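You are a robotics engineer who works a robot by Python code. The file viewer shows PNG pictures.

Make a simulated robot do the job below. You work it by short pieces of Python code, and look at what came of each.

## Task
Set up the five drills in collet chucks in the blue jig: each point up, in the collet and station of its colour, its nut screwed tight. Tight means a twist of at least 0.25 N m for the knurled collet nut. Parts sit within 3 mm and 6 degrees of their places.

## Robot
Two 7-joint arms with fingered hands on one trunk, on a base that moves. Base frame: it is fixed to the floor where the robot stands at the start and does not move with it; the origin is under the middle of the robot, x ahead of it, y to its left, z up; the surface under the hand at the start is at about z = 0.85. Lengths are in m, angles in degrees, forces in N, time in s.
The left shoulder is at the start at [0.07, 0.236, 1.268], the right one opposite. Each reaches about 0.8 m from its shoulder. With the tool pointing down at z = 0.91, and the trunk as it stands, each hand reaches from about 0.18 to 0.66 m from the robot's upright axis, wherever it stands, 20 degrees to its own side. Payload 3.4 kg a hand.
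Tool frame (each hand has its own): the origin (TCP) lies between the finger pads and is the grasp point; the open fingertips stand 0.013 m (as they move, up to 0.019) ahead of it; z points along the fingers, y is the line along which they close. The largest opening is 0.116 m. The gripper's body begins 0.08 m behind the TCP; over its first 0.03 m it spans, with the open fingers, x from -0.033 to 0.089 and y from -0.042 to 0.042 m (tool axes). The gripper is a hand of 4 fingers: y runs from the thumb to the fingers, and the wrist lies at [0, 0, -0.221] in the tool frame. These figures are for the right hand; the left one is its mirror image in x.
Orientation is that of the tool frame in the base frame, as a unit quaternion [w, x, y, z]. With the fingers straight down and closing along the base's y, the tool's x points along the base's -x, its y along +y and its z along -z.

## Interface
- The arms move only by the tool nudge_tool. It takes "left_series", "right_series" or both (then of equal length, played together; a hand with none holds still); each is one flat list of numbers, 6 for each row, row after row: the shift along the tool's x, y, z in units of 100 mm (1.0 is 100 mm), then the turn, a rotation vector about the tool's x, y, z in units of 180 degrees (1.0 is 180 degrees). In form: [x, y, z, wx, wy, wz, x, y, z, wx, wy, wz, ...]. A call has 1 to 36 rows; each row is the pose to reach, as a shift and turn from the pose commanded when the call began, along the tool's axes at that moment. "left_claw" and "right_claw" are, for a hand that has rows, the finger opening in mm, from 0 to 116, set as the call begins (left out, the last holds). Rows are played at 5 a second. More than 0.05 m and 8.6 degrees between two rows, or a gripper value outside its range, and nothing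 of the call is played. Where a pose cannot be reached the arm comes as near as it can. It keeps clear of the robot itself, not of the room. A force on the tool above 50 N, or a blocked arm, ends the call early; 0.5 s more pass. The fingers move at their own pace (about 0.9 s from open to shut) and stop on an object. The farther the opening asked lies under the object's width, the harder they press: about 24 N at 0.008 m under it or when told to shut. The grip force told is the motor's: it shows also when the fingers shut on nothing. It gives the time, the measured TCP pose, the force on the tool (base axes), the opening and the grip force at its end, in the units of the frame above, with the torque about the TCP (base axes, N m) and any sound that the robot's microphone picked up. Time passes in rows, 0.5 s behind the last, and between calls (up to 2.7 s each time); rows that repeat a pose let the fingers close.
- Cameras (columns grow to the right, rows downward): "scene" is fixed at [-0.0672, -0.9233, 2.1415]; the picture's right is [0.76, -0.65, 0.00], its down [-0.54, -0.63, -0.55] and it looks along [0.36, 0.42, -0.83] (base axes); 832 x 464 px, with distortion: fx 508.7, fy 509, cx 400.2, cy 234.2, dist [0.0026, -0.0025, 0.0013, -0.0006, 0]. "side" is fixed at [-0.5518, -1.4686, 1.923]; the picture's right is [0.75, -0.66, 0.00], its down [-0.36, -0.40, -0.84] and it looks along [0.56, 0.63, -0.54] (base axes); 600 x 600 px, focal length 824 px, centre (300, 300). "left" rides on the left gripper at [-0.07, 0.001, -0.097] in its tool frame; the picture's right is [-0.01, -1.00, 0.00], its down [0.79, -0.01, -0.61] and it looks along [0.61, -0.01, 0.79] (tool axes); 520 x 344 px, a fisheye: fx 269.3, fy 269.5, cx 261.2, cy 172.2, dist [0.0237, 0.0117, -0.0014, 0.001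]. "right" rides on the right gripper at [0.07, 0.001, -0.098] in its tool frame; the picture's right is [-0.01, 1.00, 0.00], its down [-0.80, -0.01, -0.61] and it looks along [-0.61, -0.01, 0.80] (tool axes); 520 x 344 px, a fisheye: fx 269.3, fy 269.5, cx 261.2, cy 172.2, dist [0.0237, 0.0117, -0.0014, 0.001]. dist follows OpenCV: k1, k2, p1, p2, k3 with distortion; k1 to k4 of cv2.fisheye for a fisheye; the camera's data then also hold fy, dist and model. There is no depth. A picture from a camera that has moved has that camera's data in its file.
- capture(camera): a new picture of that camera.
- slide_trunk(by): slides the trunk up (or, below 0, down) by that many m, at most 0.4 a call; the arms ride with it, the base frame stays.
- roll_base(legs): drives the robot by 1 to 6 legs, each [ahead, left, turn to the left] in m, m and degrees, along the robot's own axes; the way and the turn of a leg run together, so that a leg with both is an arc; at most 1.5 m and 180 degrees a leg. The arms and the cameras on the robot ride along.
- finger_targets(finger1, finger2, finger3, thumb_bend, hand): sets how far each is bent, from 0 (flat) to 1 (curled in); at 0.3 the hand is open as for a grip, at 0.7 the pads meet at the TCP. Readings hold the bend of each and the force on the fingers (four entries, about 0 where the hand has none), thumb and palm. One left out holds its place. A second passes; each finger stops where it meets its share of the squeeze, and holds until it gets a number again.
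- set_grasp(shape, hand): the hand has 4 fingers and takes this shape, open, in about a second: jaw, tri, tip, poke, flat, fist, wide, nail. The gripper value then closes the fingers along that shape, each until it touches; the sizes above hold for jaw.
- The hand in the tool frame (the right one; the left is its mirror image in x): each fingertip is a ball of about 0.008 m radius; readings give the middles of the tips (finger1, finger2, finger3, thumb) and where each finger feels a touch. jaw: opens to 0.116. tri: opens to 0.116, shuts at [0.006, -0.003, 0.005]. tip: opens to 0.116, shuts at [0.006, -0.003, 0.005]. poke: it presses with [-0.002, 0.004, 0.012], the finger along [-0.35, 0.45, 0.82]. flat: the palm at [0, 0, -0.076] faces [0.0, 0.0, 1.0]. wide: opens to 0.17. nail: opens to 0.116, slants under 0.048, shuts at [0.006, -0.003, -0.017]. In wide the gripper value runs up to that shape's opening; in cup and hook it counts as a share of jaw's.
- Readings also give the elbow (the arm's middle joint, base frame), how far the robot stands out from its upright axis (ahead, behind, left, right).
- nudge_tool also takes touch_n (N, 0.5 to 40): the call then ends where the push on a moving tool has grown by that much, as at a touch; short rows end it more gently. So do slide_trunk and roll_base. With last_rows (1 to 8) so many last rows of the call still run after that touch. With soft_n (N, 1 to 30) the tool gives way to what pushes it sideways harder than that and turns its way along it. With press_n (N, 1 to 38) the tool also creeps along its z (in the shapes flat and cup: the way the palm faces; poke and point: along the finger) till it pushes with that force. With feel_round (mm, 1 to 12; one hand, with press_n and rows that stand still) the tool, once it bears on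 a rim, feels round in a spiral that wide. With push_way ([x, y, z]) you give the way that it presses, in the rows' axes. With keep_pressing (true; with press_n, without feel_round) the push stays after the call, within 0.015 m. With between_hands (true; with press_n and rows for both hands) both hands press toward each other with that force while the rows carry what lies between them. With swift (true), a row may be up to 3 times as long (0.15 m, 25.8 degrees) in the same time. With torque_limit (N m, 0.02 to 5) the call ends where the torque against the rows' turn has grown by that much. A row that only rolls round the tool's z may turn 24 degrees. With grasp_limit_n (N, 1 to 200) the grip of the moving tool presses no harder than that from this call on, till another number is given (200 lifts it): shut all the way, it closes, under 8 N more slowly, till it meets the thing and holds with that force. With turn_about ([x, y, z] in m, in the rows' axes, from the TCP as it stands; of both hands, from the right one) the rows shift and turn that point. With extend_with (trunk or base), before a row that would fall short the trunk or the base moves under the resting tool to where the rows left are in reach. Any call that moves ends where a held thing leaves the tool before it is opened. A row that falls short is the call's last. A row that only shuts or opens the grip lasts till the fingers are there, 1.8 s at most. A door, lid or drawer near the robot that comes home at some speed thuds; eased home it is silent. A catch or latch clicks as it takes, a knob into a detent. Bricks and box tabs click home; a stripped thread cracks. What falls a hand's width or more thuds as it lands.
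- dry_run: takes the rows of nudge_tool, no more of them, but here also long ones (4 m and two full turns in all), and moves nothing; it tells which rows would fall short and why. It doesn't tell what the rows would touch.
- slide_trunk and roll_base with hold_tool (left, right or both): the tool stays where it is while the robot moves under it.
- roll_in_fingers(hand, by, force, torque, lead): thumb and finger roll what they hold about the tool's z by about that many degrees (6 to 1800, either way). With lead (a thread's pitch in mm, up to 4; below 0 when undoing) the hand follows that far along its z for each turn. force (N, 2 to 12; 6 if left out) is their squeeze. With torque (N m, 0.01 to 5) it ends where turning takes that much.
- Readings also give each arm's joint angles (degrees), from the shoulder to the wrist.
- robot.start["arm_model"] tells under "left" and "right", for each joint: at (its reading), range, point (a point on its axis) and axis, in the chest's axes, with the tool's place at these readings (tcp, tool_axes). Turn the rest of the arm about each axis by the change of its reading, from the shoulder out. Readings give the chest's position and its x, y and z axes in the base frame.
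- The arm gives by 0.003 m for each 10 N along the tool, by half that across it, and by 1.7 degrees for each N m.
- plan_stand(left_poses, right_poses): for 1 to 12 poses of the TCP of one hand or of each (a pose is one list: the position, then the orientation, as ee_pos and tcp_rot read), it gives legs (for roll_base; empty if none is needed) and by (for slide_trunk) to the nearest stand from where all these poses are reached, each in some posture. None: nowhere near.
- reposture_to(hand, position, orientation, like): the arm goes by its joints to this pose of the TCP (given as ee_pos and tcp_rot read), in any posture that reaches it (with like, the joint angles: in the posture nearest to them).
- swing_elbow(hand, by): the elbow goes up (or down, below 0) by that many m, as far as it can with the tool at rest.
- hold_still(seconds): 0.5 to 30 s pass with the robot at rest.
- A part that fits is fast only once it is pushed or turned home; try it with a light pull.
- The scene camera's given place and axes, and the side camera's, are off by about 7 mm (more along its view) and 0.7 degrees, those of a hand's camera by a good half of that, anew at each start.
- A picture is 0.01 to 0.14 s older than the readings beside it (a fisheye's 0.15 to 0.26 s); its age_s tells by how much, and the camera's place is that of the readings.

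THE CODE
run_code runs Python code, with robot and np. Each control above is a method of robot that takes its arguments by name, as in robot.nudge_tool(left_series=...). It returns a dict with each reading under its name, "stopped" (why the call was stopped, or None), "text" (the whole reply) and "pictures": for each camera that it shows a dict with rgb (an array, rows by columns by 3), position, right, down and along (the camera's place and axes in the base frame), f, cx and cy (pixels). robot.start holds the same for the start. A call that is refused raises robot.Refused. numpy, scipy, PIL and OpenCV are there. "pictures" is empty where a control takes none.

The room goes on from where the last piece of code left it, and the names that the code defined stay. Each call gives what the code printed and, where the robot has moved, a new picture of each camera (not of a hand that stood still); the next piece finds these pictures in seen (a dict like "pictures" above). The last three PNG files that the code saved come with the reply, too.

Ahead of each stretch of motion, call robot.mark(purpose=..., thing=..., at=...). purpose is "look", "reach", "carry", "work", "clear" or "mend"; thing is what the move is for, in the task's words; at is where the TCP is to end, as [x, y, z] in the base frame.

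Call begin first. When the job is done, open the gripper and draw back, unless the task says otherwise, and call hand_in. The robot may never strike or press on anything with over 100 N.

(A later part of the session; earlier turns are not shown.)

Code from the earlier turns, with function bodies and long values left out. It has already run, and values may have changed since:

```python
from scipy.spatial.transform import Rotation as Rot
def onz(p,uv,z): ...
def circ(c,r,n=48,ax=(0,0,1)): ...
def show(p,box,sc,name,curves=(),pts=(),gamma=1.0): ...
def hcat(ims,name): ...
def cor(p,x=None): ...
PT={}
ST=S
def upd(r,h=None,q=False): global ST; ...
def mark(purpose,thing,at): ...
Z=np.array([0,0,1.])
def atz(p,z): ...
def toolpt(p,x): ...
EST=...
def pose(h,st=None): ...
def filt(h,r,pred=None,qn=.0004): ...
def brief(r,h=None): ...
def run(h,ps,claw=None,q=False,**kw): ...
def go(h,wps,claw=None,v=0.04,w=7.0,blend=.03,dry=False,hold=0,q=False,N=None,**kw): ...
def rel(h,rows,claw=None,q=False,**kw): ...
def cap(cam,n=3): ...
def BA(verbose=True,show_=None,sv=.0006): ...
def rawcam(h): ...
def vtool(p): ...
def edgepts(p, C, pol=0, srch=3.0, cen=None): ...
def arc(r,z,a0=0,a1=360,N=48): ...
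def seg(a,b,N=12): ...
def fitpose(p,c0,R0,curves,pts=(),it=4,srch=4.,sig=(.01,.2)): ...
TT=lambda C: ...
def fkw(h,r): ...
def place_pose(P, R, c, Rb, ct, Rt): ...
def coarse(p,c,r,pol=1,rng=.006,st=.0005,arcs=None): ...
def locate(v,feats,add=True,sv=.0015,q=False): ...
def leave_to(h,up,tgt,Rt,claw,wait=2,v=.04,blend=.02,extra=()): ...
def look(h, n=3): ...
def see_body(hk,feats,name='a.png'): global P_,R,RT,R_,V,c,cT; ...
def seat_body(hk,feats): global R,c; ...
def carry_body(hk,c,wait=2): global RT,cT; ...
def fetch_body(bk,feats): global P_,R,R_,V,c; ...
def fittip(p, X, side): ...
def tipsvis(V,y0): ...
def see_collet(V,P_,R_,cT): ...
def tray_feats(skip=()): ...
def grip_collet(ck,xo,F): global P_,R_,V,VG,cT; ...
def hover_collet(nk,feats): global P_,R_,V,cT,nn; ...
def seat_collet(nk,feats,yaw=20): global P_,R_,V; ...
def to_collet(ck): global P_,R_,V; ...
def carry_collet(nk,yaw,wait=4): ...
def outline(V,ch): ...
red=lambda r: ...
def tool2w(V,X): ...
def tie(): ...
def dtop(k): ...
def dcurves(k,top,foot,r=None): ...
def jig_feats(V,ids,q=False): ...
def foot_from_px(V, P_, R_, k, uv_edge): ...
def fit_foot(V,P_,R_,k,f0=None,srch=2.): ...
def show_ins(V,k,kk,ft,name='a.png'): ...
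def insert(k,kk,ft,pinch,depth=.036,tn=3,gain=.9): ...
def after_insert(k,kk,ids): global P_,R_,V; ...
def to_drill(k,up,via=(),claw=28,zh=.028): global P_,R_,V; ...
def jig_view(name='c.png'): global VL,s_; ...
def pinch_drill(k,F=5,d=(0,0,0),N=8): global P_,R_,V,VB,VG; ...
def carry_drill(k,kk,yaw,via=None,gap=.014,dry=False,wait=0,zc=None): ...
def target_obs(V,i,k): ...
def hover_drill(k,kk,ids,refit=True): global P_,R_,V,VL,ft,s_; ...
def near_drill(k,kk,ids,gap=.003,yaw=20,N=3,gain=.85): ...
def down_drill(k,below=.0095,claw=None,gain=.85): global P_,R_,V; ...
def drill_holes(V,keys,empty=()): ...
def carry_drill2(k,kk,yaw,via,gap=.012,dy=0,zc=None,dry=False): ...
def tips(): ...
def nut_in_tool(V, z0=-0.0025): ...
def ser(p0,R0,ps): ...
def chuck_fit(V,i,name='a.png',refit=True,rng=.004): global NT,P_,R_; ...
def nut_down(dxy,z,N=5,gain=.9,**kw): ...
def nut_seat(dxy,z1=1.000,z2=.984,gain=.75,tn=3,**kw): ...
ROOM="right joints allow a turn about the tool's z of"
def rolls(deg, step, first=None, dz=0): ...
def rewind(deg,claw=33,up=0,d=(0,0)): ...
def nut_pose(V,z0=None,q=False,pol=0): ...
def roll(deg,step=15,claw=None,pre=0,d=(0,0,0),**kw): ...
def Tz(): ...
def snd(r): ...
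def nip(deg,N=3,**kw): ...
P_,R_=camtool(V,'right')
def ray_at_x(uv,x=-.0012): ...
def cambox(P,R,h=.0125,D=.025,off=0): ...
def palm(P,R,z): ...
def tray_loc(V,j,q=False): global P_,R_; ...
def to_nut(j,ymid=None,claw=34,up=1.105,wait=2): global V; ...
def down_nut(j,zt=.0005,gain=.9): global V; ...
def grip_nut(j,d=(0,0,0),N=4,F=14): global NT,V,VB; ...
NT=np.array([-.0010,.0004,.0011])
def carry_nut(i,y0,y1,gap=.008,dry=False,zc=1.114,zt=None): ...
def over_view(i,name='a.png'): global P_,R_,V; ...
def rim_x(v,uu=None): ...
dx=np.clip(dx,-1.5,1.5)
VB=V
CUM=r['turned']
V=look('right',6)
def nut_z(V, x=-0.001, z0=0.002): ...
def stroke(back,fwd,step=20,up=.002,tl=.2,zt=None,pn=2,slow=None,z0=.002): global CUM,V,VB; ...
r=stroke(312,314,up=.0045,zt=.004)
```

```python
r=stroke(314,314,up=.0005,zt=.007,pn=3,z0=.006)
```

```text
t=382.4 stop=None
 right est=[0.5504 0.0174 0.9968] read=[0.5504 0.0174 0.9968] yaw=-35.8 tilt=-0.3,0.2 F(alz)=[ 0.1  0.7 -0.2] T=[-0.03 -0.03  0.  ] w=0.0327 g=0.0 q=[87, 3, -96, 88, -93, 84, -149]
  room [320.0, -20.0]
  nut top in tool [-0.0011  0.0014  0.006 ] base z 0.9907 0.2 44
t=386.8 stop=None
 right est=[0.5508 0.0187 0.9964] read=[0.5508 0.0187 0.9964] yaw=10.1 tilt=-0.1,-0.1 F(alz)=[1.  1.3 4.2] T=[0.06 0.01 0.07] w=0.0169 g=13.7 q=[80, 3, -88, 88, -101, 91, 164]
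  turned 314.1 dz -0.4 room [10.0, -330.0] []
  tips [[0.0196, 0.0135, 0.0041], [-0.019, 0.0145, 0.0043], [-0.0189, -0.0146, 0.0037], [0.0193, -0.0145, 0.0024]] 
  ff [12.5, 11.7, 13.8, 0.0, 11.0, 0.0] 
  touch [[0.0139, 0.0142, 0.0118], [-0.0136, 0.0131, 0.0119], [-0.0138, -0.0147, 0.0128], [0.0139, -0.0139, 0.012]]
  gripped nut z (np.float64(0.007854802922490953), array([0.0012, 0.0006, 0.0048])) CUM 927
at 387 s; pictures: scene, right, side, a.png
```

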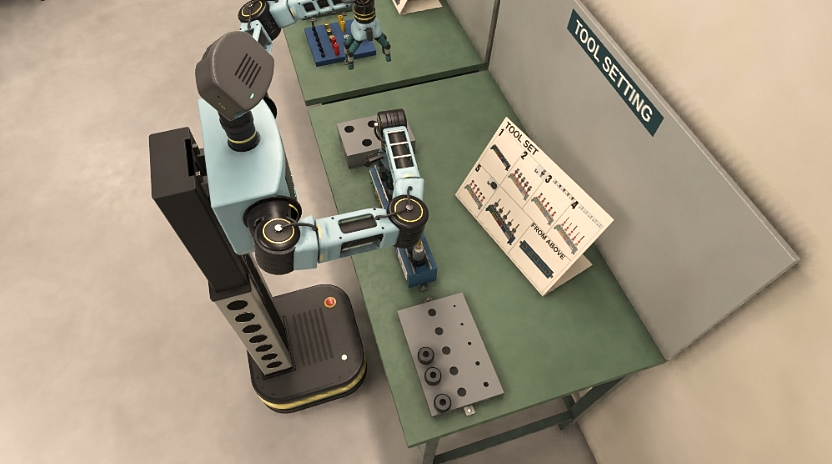

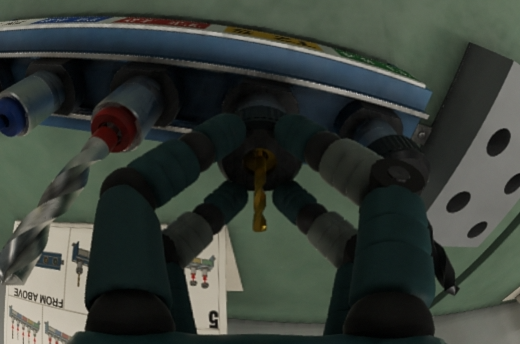

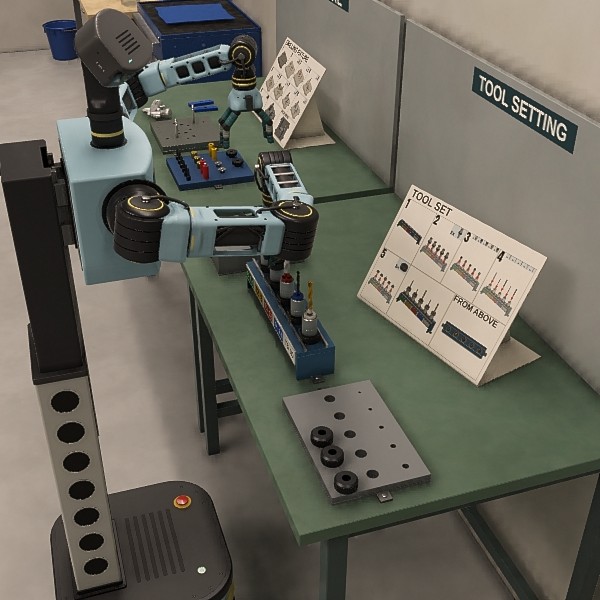

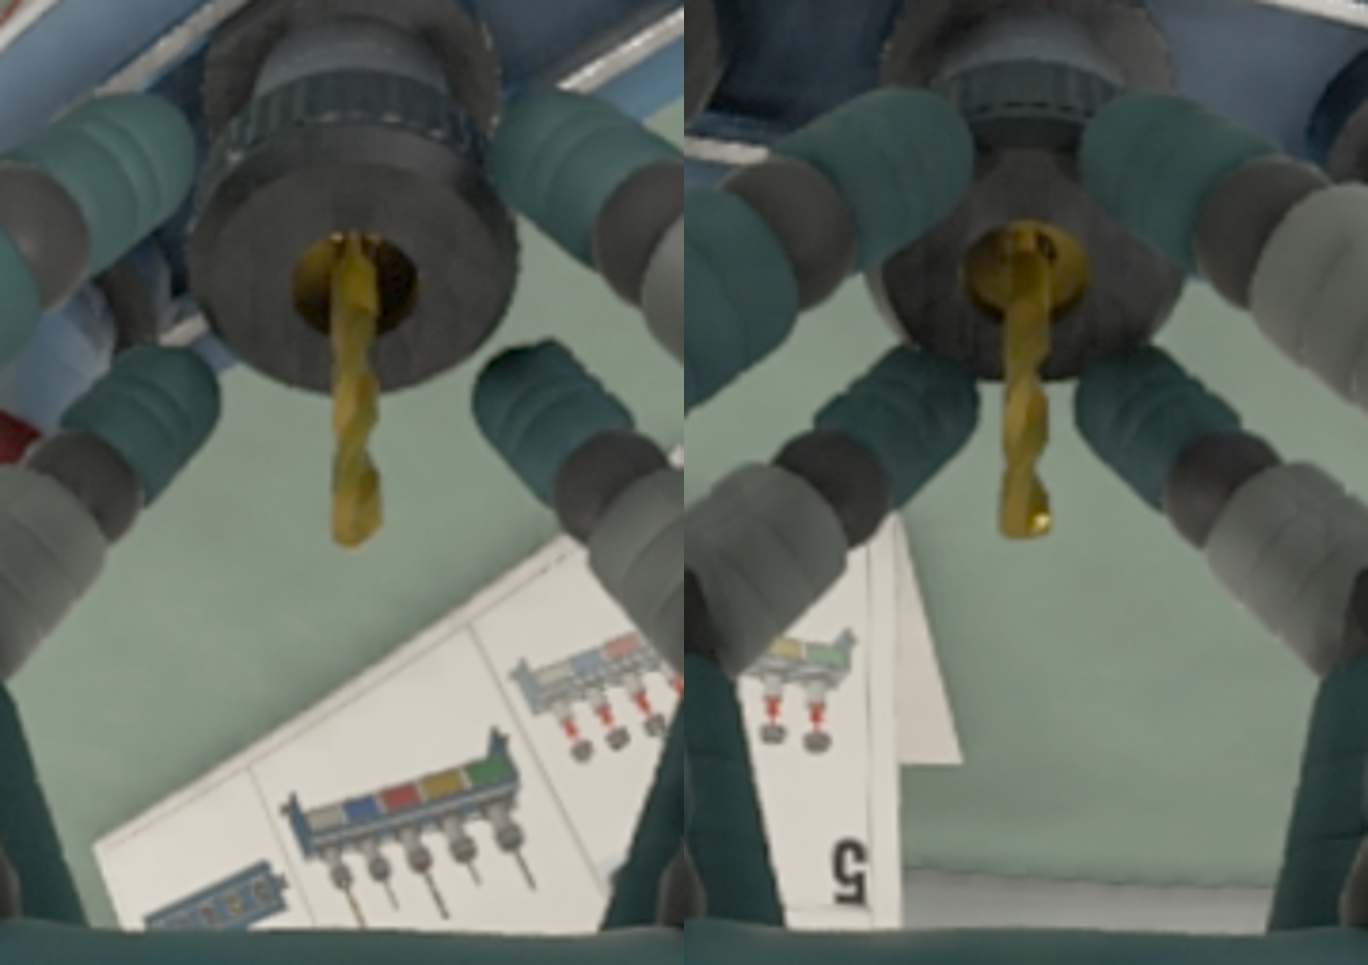

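```python
def finish(back=265,up=.001,zt=None,pn=6,tl=.3,z0=.002,onset=1140,slow=4):
    global V,VB,CUM
    rewind(back,up=up); V=look('right',4); t=nut_pose(V,z0=z0)
    dz=0 if zt is None else np.clip(.7*(t[2]+.0008-zt),-.003,.003)
    fast=max(0,onset-42-CUM); st=[10]
    tail=[14,10,7,5]; m=max(0,fast-sum(tail)-10); k=int(np.ceil(m/20)); st+=[m/k]*k if k else []; st+=tail
    while len(st)<34 and sum(st)+slow<=back+2: st.append(slow)
    sh=[8*(t[0]+.0006),8*(t[1]-.0003),dz*10,0,0]
    rows=[x for a in [0,0]+list(np.cumsum(st)) for x in sh+[a/180]]
    R0=pose('right',ST)[1]; q0=ST['right_joint angles'][6]
    r=robot.nudge_tool(right_series=[float(x) for x in rows],right_claw=0,press_n=pn,torque_limit=tl); filt('right',r); upd(r,'right')
    t=np.degrees(Rot.from_matrix(R0.T@pose('right',r)[1]).as_rotvec()[2]); t+=360*round((r['right_joint angles'][6]-q0-t)/360); CUM+=t
    print('  turned',round(t,1),'of',round(sum(st)),'CUM',round(CUM),snd(r)); tips()
    VB=V; V=look('right',6); print('  gripped nut z',nut_z(V,z0=z0)); hcat([show(v,(170,90,350,344),3.8,None,gamma=.55) for v in (VB,V)],'a.png'); return r
r=finish(up=.0008,zt=.008,pn=7,z0=.007)
```

```text
t=391.2 stop=None
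 right est=[0.5501 0.0185 0.9975] read=[0.5501 0.0185 0.9975] yaw=-84.9 tilt=0.2,-0.0 F(alz)=[0.6 0.4 0.3] T=[ 0.01  0.02 -0.02] w=0.0331 g=0.0 q=[87, 3, -95, 88, -93, 84, -100]
  room [270.0, -70.0]
  nut top in tool [0.0001 0.0005 0.0063] base z 0.9926 0.39 47
t=399.3 stop=stopped in row 29 (right hand): the torque grew by the amount asked; the commanded pose is now the measured one
 right est=[0.5508 0.0166 0.9969] read=[0.5508 0.0166 0.9969] yaw=49.6 tilt=-0.2,-0.3 F(alz)=[ 0.9 -1.   1.4] T=[ 0.   -0.01  0.13] w=0.0120 g=14.2 q=[82, 3, -91, 88, -98, 89, 125]
 extra: {'stopped in row 29 (right hand)': 'the torque grew by the amount asked; the commanded pose is now the measured one'}
  turned 225.5 of 259 CUM 1152 []
  tips [[0.0195, 0.0135, 0.0047], [-0.0192, 0.0149, 0.0035], [-0.0194, -0.0142, 0.0051], [0.0191, -0.0126, 0.0039]] 
  ff [20.2, 13.0, 17.9, 0.0, 12.0, 0.2] 
  touch [[0.0143, 0.0145, 0.0133], [-0.0139, 0.0147, 0.0129], [-0.0134, -0.0141, 0.0129], [0.0145, -0.0128, 0.0132]]
  gripped nut z (np.float64(0.007548715395664429), array([ 0.0016, -0.0001,  0.0039]))
at 399 s; pictures: scene, right, side, a.png
```

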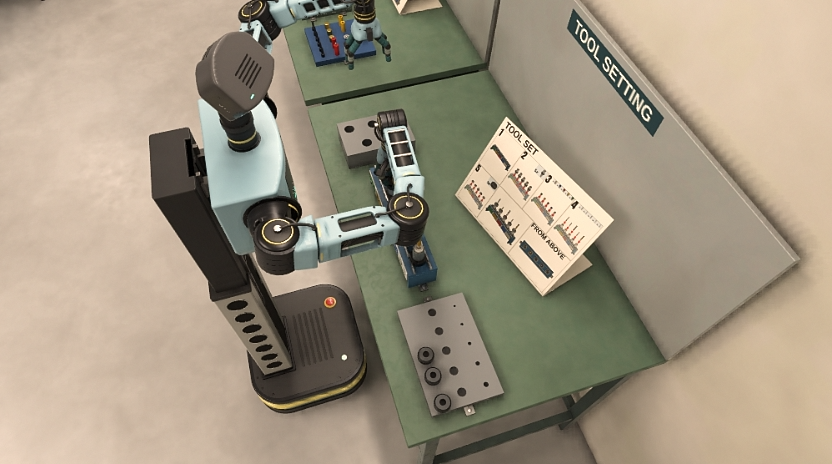

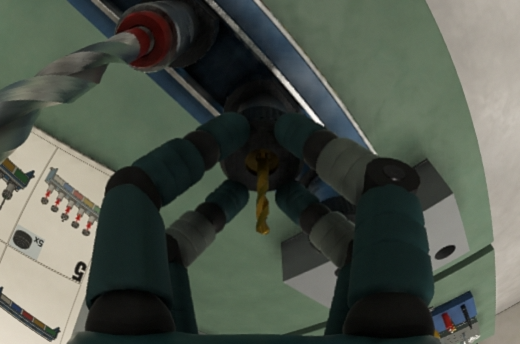

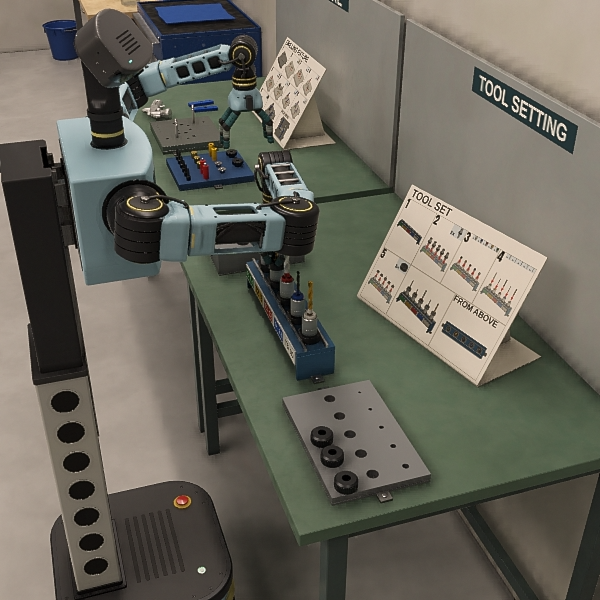

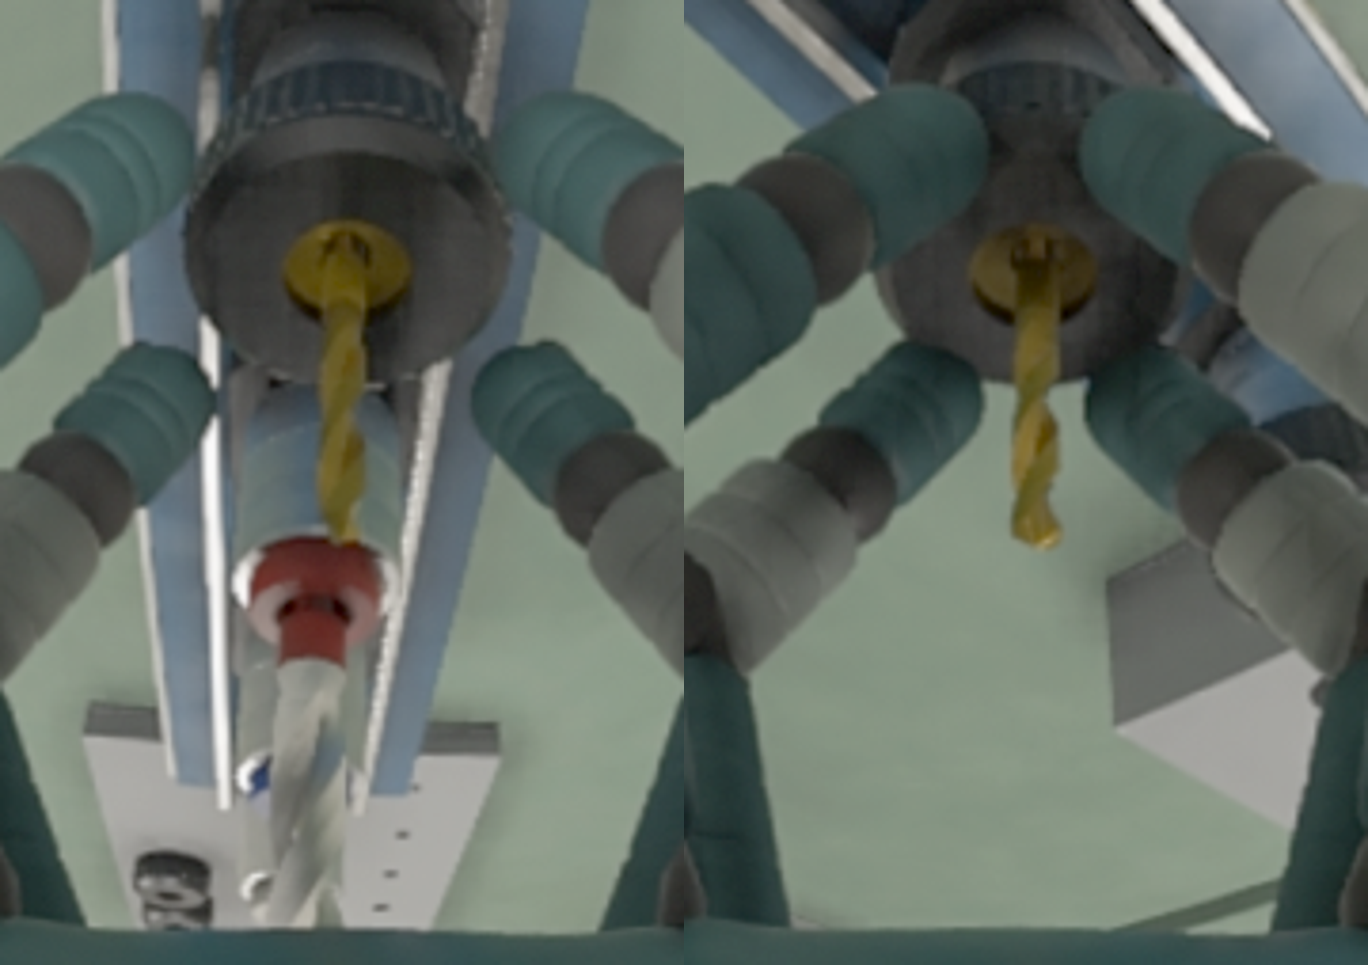

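```python
T=nip(5,N=3,torque_limit=.45); tips()
```

```text
+5.0 t 400.3 q7 129.3 T 0.44 stop None F [0.7, -2.6, -0.2] ff [24.3, 11.1, 24.4, 0.0, 11.7, 0.0] []
  tips [[0.0195, 0.0135, 0.0047], [-0.0192, 0.0149, 0.0035], [-0.0194, -0.0142, 0.0051], [0.0191, -0.0126, 0.0039]] 
  ff [24.3, 11.1, 24.4, 0.0, 11.7, 0.0] 
  touch [[0.0142, 0.0138, 0.0129], [-0.0139, 0.0151, 0.0118], [-0.014, -0.0143, 0.0134], [0.0152, -0.0129, 0.0128]]
at 400 s; pictures: scene, right, side
```

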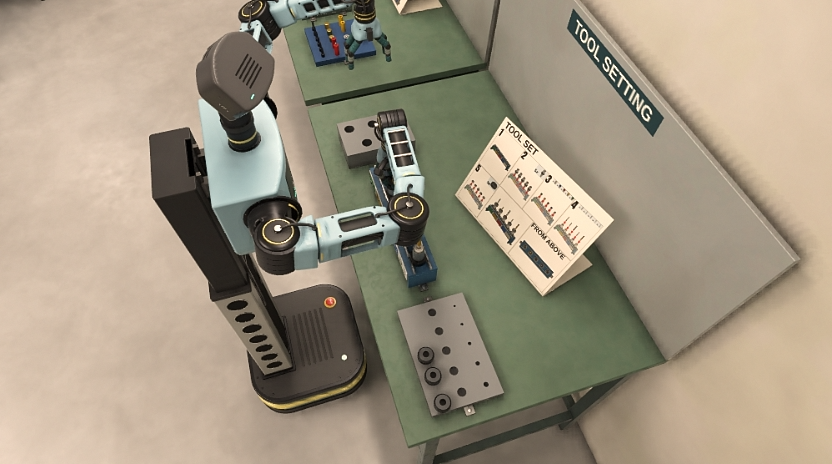

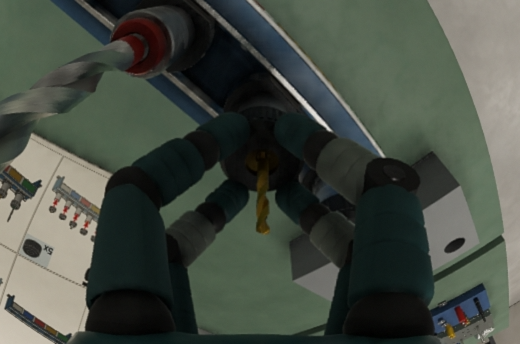

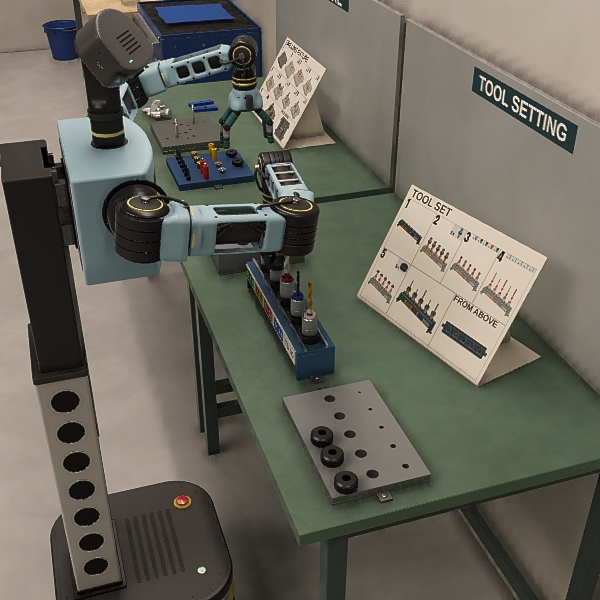

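```python
def untwist():
    p0,R0=pose('right'); EST['right']=[p0,R0@Rot.from_rotvec([0,0,np.radians(1.7*Tz())]).as_matrix(),.001**2]
NT=np.array([-.0010,.0004,.001])
untwist(); to_nut(3,wait=1)
down_nut(3,zt=.002)
nut_pose(V,z0=.003)
```

```text
22 rows: every row is in reach
t=405.7 stop=None
 right est=[ 0.4901 -0.4692  0.9259] read=[ 0.4908 -0.4689  0.9253] yaw=90.1 tilt=-0.1,0.1 F(alz)=[ 0.  -0.8  0.4] T=[ 0.03 -0.01 -0.02] w=0.0354 g=0.0 q=[61, 94, -86, 119, -101, 67, 26]
  nut3 [-0.3 -1.3  0. ] 0.0079 0.1 60 True
  nut4 [-0.3 -1.   0. ] 0.008 0.1 60 True
  e4 [-0.1 -1.   0. ] 0.0111 0.1 60 True
  dbw [-0.8 -0.7  0. ] 0.0053 0.08 60 True
  nut in tool [0.0008 0.0018 0.0372]
t=408.0 stop=None
 right est=[ 0.4895 -0.4703  0.891 ] read=[ 0.4897 -0.4702  0.8911] yaw=90.0 tilt=-0.0,0.1 F(alz)=[-0.7 -0.1 -0.6] T=[ 0.04 -0.04  0.01] w=0.0354 g=0.0 q=[58, 91, -88, 115, -103, 63, 27]
  nut3 [-0.5  0.8  0. ] 0.0081 0.1 60 True
  nut4 [-0.6  0.7  0. ] 0.0081 0.11 60 True
  e4 [-0.5  0.5  0. ] 0.0112 0.1 60 True
  dbw [-0.5  0.5  0. ] 0.0054 0.1 60 True
  nut in tool [-0.0016  0.0014  0.0027]
  nut top in tool [-0.001   0.0014  0.0014] base z 0.8905 0.31 60
at 408 s; pictures: scene, right, side
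```

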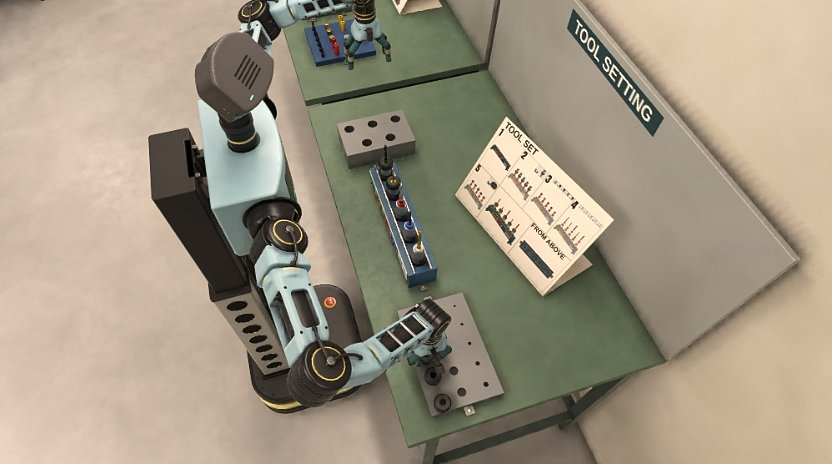

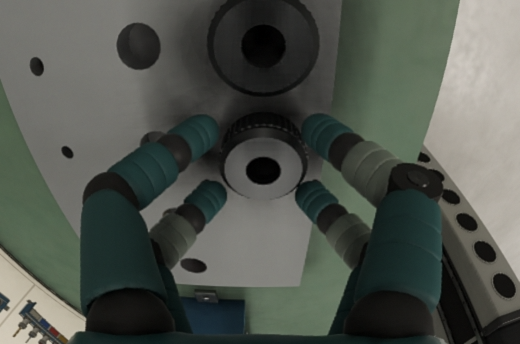

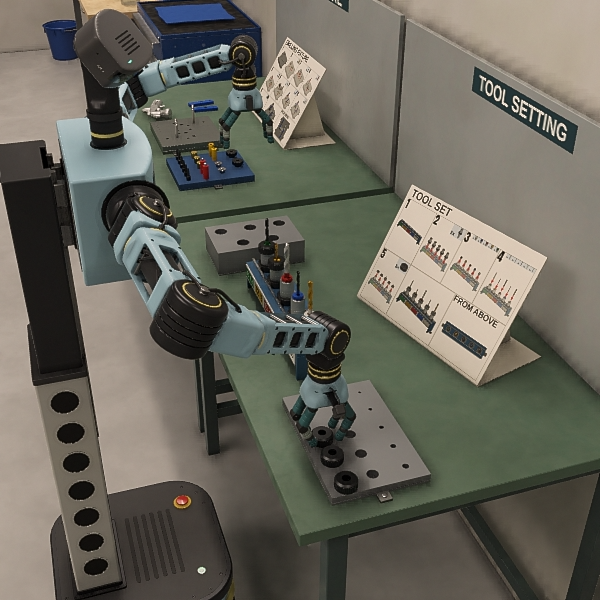

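```python
t=grip_nut(3,d=(-.0003,.0008,-.0010)); print(nut_z(V,z0=.003))
```

```text
t=409.3 stop=None
 right est=[ 0.4889 -0.4709  0.8931] read=[ 0.488  -0.4712  0.8939] yaw=90.1 tilt=-0.1,0.1 F(alz)m=[-0.4  0.2  1.6] T=[ 0.04  0.02 -0.04] w=0.0206 g=6.6 q=[58, 91, -88, 115, -103, 63, 27]
  tips [[0.0186, 0.0141, 0.0037], [-0.0193, 0.0142, 0.0024], [-0.0194, -0.0132, 0.0031], [0.0186, -0.0144, 0.0023]] 
  ff [9.0, 6.1, 8.9, 0.0, 5.1, 0.1] 
  touch [[0.0149, 0.0112, 0.0089], [-0.0151, 0.0127, 0.0086], [-0.0151, -0.0122, 0.0093], [0.0145, -0.0126, 0.0088]]
  nut top in tool [-0.0007  0.0003  0.003 ] base z 0.8917 0.19 60
(np.float64(0.003438783336750531), array([-0.0007,  0.0003,  0.003 ]))
at 409 s; pictures: scene, right, side, a.png
```

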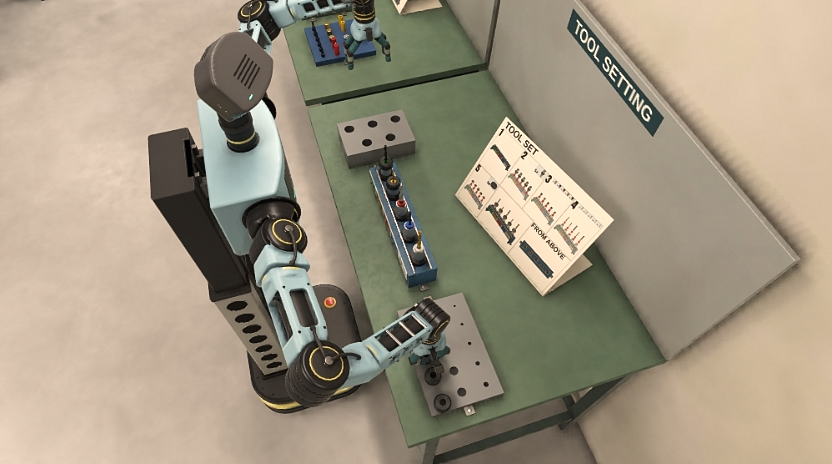

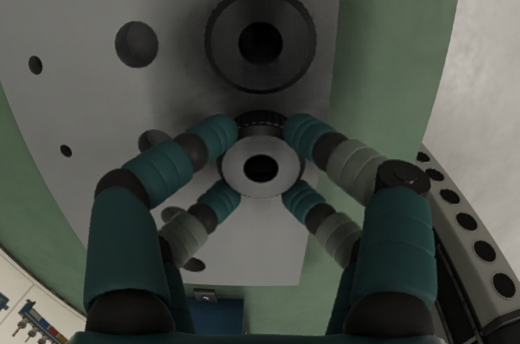

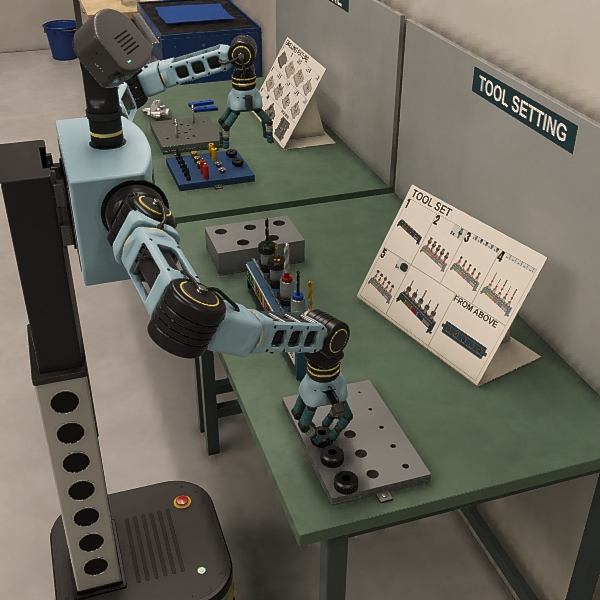

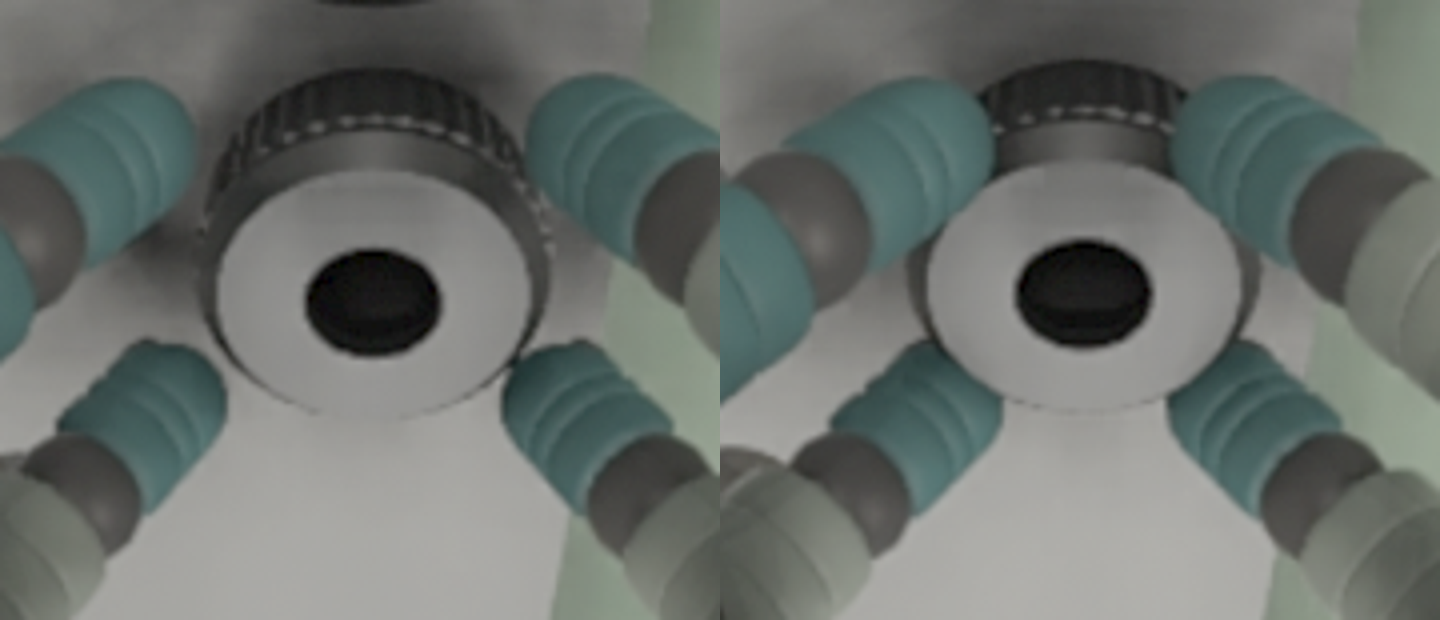

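```python
mark('carry','nut for the red drill',atz(PT['k3'],1.10))
VB=V
rel('right',[Z*.002,Z*.005,Z*.007,Z*.007,Z*.007],grasp_limit_n=8); tips()
V=look('right',5); print(nut_z(V,z0=.0035)); hcat([show(v,(170,95,350,250),4,None,gamma=.55) for v in (VB,V)],'a.png')
```

```text
(estimate reset, off by [ 2.2  0.  -3.9] )
t=410.6 stop=None
 right est=[ 0.4907 -0.4697  0.8978] read=[ 0.4907 -0.4697  0.8978] yaw=90.0 tilt=-0.0,0.3 F(alz)m=[-0.1  0.1 -0.8] T=[0.02 0.03 0.  ] w=0.0194 g=7.9 q=[58, 92, -88, 116, -103, 64, 27]
  tips [[0.0186, 0.0141, 0.0037], [-0.0193, 0.0142, 0.0024], [-0.0188, -0.0145, 0.0043], [0.0194, -0.0145, 0.0035]] 
  ff [4.8, 3.2, 5.2, 0.0, 1.9, 0.1] 
  touch [[0.0142, 0.0141, 0.0117], [-0.0138, 0.0137, 0.0121], [-0.0138, -0.0152, 0.0117], [0.0141, -0.0145, 0.0125]]
(np.float64(0.009013423407171275), array([0.0004, 0.0006, 0.007 ]))
at 411 s; pictures: scene, right, side, a.png
```

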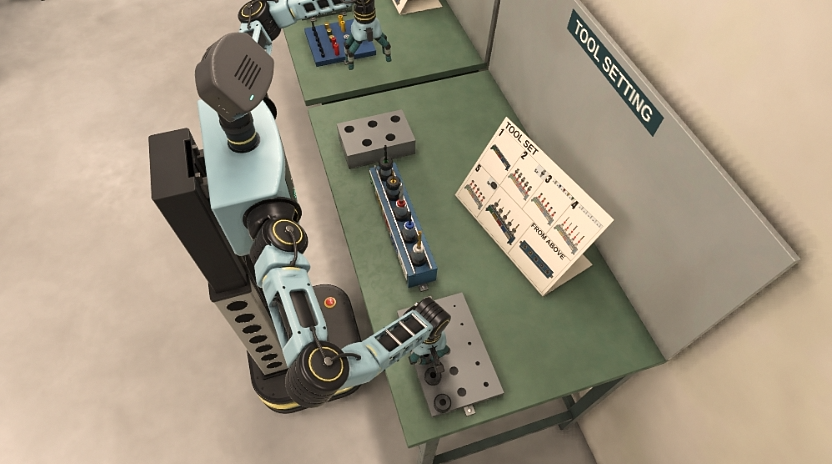

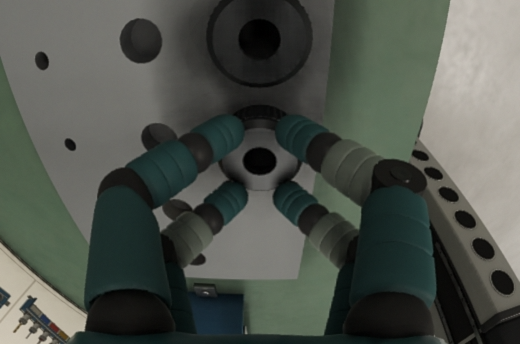

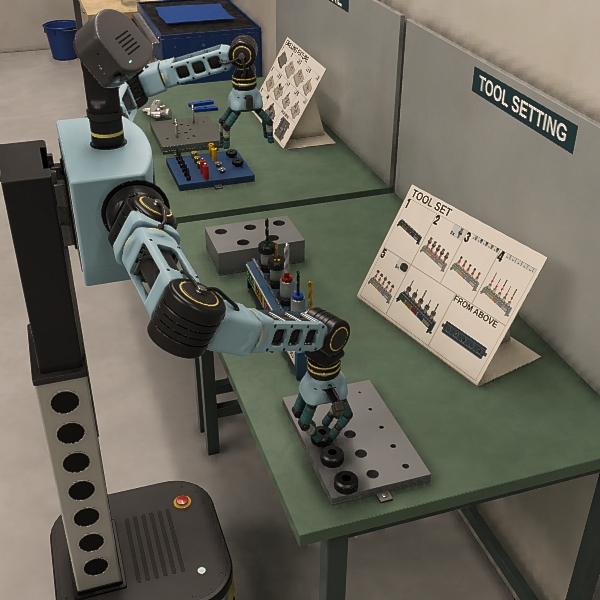

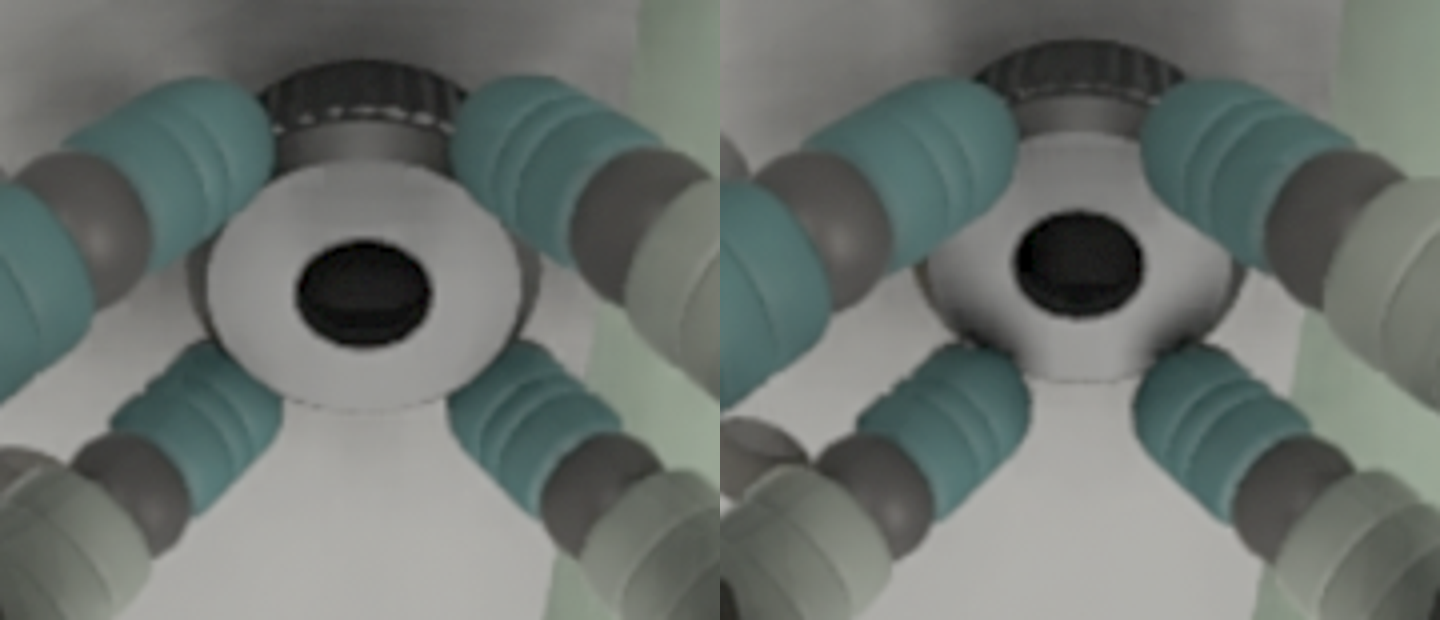

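```python
VB=V
rel('right',[Z*0,Z*.001,Z*.003,Z*.006,Z*.010,Z*.010,Z*.010],grasp_limit_n=14); tips()
V=look('right',5); print(nut_z(V,z0=.008)); hcat([show(v,(170,95,350,250),4,None,gamma=.55) for v in (VB,V)],'a.png')
```

```text
t=412.2 stop=None
 right est=[ 0.4897 -0.4696  0.9083] read=[ 0.4894 -0.4689  0.9083] yaw=90.1 tilt=0.0,0.1 F(alz)m=[-0.1 -0.3 -0.2] T=[0.   0.02 0.  ] w=0.0193 g=13.2 q=[59, 92, -86, 117, -102, 65, 27]
  tips [[0.0186, 0.0141, 0.0037], [-0.0196, 0.0135, 0.0032], [-0.0188, -0.0145, 0.0043], [0.0194, -0.0145, 0.0035]] 
  ff [12.0, 11.6, 11.9, 0.1, 9.4, 0.0] 
  touch [[0.0132, 0.0149, 0.0107], [-0.0136, 0.0144, 0.0119], [-0.0142, -0.0157, 0.0116], [0.0157, -0.0138, 0.012]]
(np.float64(0.009164461152198045), array([ 0.0015, -0.001 ,  0.0056]))
at 412 s; pictures: scene, right, side, a.png
```

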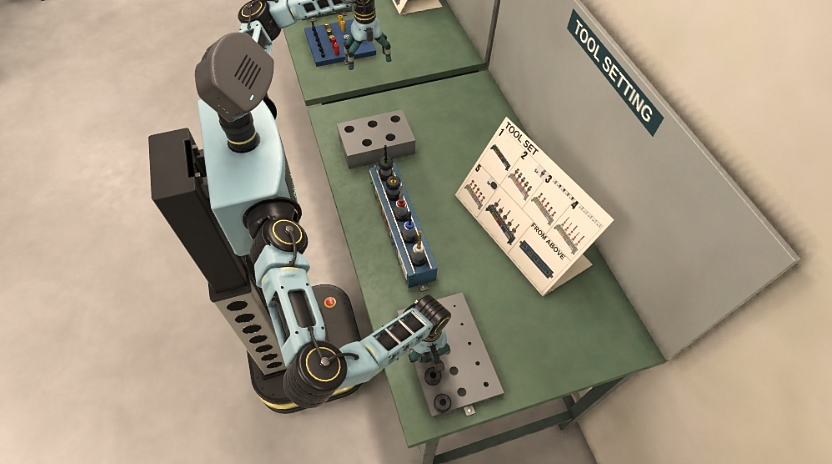

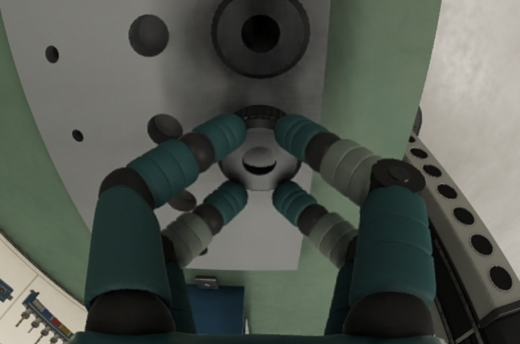

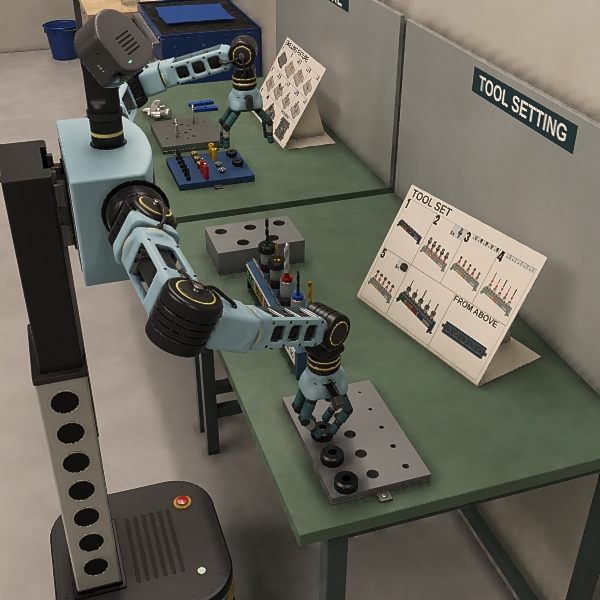

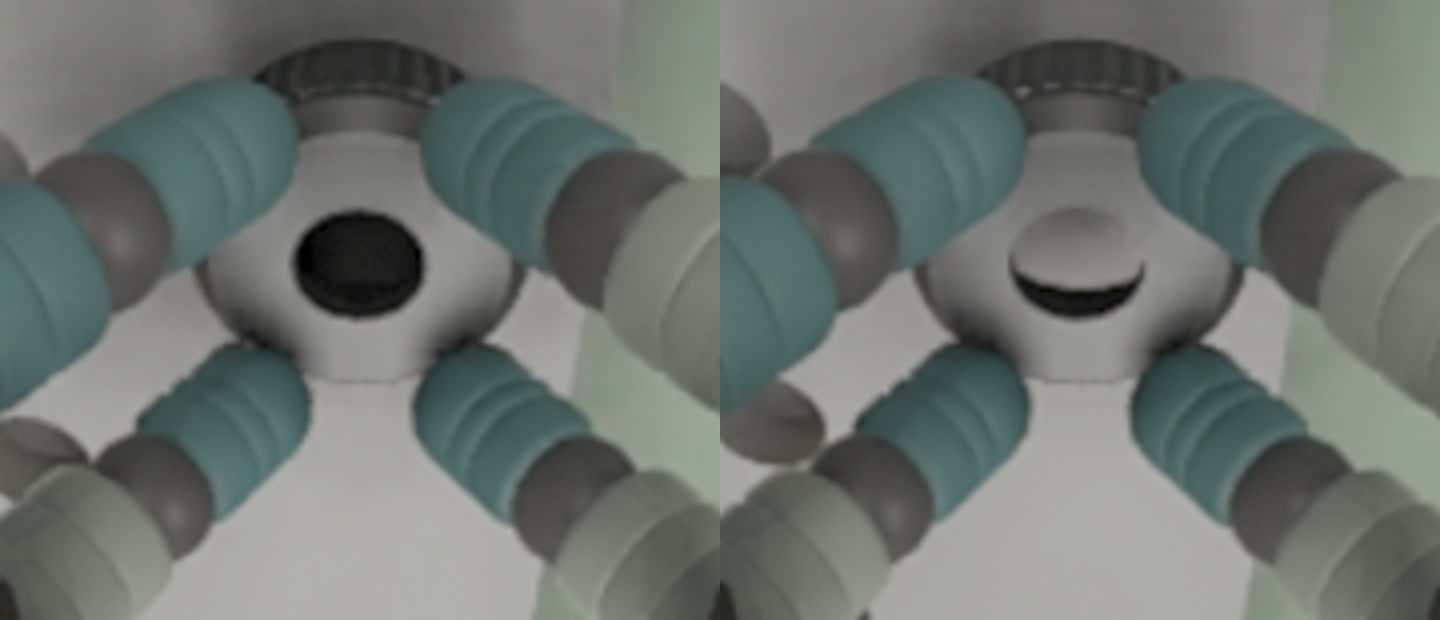

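```python
NT=np.array([-.0010,.0002,.009]); TIPZ={1:1.0565,2:1.0325,3:1.0715,4:1.0435,5:1.0635}
r=carry_nut(3,90,310,dry=True,gap=.009,zc=1.118)
if 'every row' in r['text']:
    carry_nut(3,90,310,gap=.009,zc=1.118)
    V=look('right',6); print(nut_z(V,z0=.009)); ca,cb,cc,nt=chuck_fit(V,3)
    p=cor(V); show(p,(215,60,307,200),7,'b.png',[np.array([atz(nt,.99)+s*.006*R_[:,1],atz(nt,TIPZ[3])+s*.006*R_[:,1]]) for s in(-1,1)]+[circ(nt,.0081),circ(nt-Z*.02,.021)],gamma=.5)
```

```text
34 rows: every row is in reach
t=419.7 stop=None
 right est=[ 0.5509 -0.0588  1.1084] read=[ 0.5514 -0.0592  1.1073] yaw=-50.0 tilt=-0.0,-0.0 F(alz)=[-0.7  0.  -0.9] T=[-0.02  0.02  0.01] w=0.0192 g=13.7 q=[88, 18, -78, 102, -89, 101, -137]
  tips [[0.0187, 0.0131, 0.0025], [-0.0185, 0.0129, 0.0018], [-0.0188, -0.0145, 0.0043], [0.0184, -0.0118, 0.0007]] 
  ff [11.4, 14.3, 12.7, 0.1, 11.9, 0.0] 
  touch [[0.0138, 0.0136, 0.0115], [-0.0142, 0.0131, 0.0114], [-0.0145, -0.0145, 0.0119], [0.0146, -0.0125, 0.0108]]
(np.float64(0.009685457728597885), array([ 0.0001, -0.0014,  0.0081]))
  hole in tool [ 0.0007 -0.0012  0.009 ] 0.18 15
   rim  chuck-nut in tool mm [  2.2  -3.6 121.2] 0.1 20  vs map [-2.7 -1.6]
   head chuck-nut in tool mm [  1.5  -2.6 114.6] 0.45 21  vs map [-1.5 -1.6]
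   bore chuck-nut in tool mm [  1.4  -3.4 114.6] 0.11 20  vs map [-2.  -2.1]
  map: chuck-nut in tool [  1.8  -0.5 114.6]
at 420 s; pictures: scene, right, side, a.png, b.png
```

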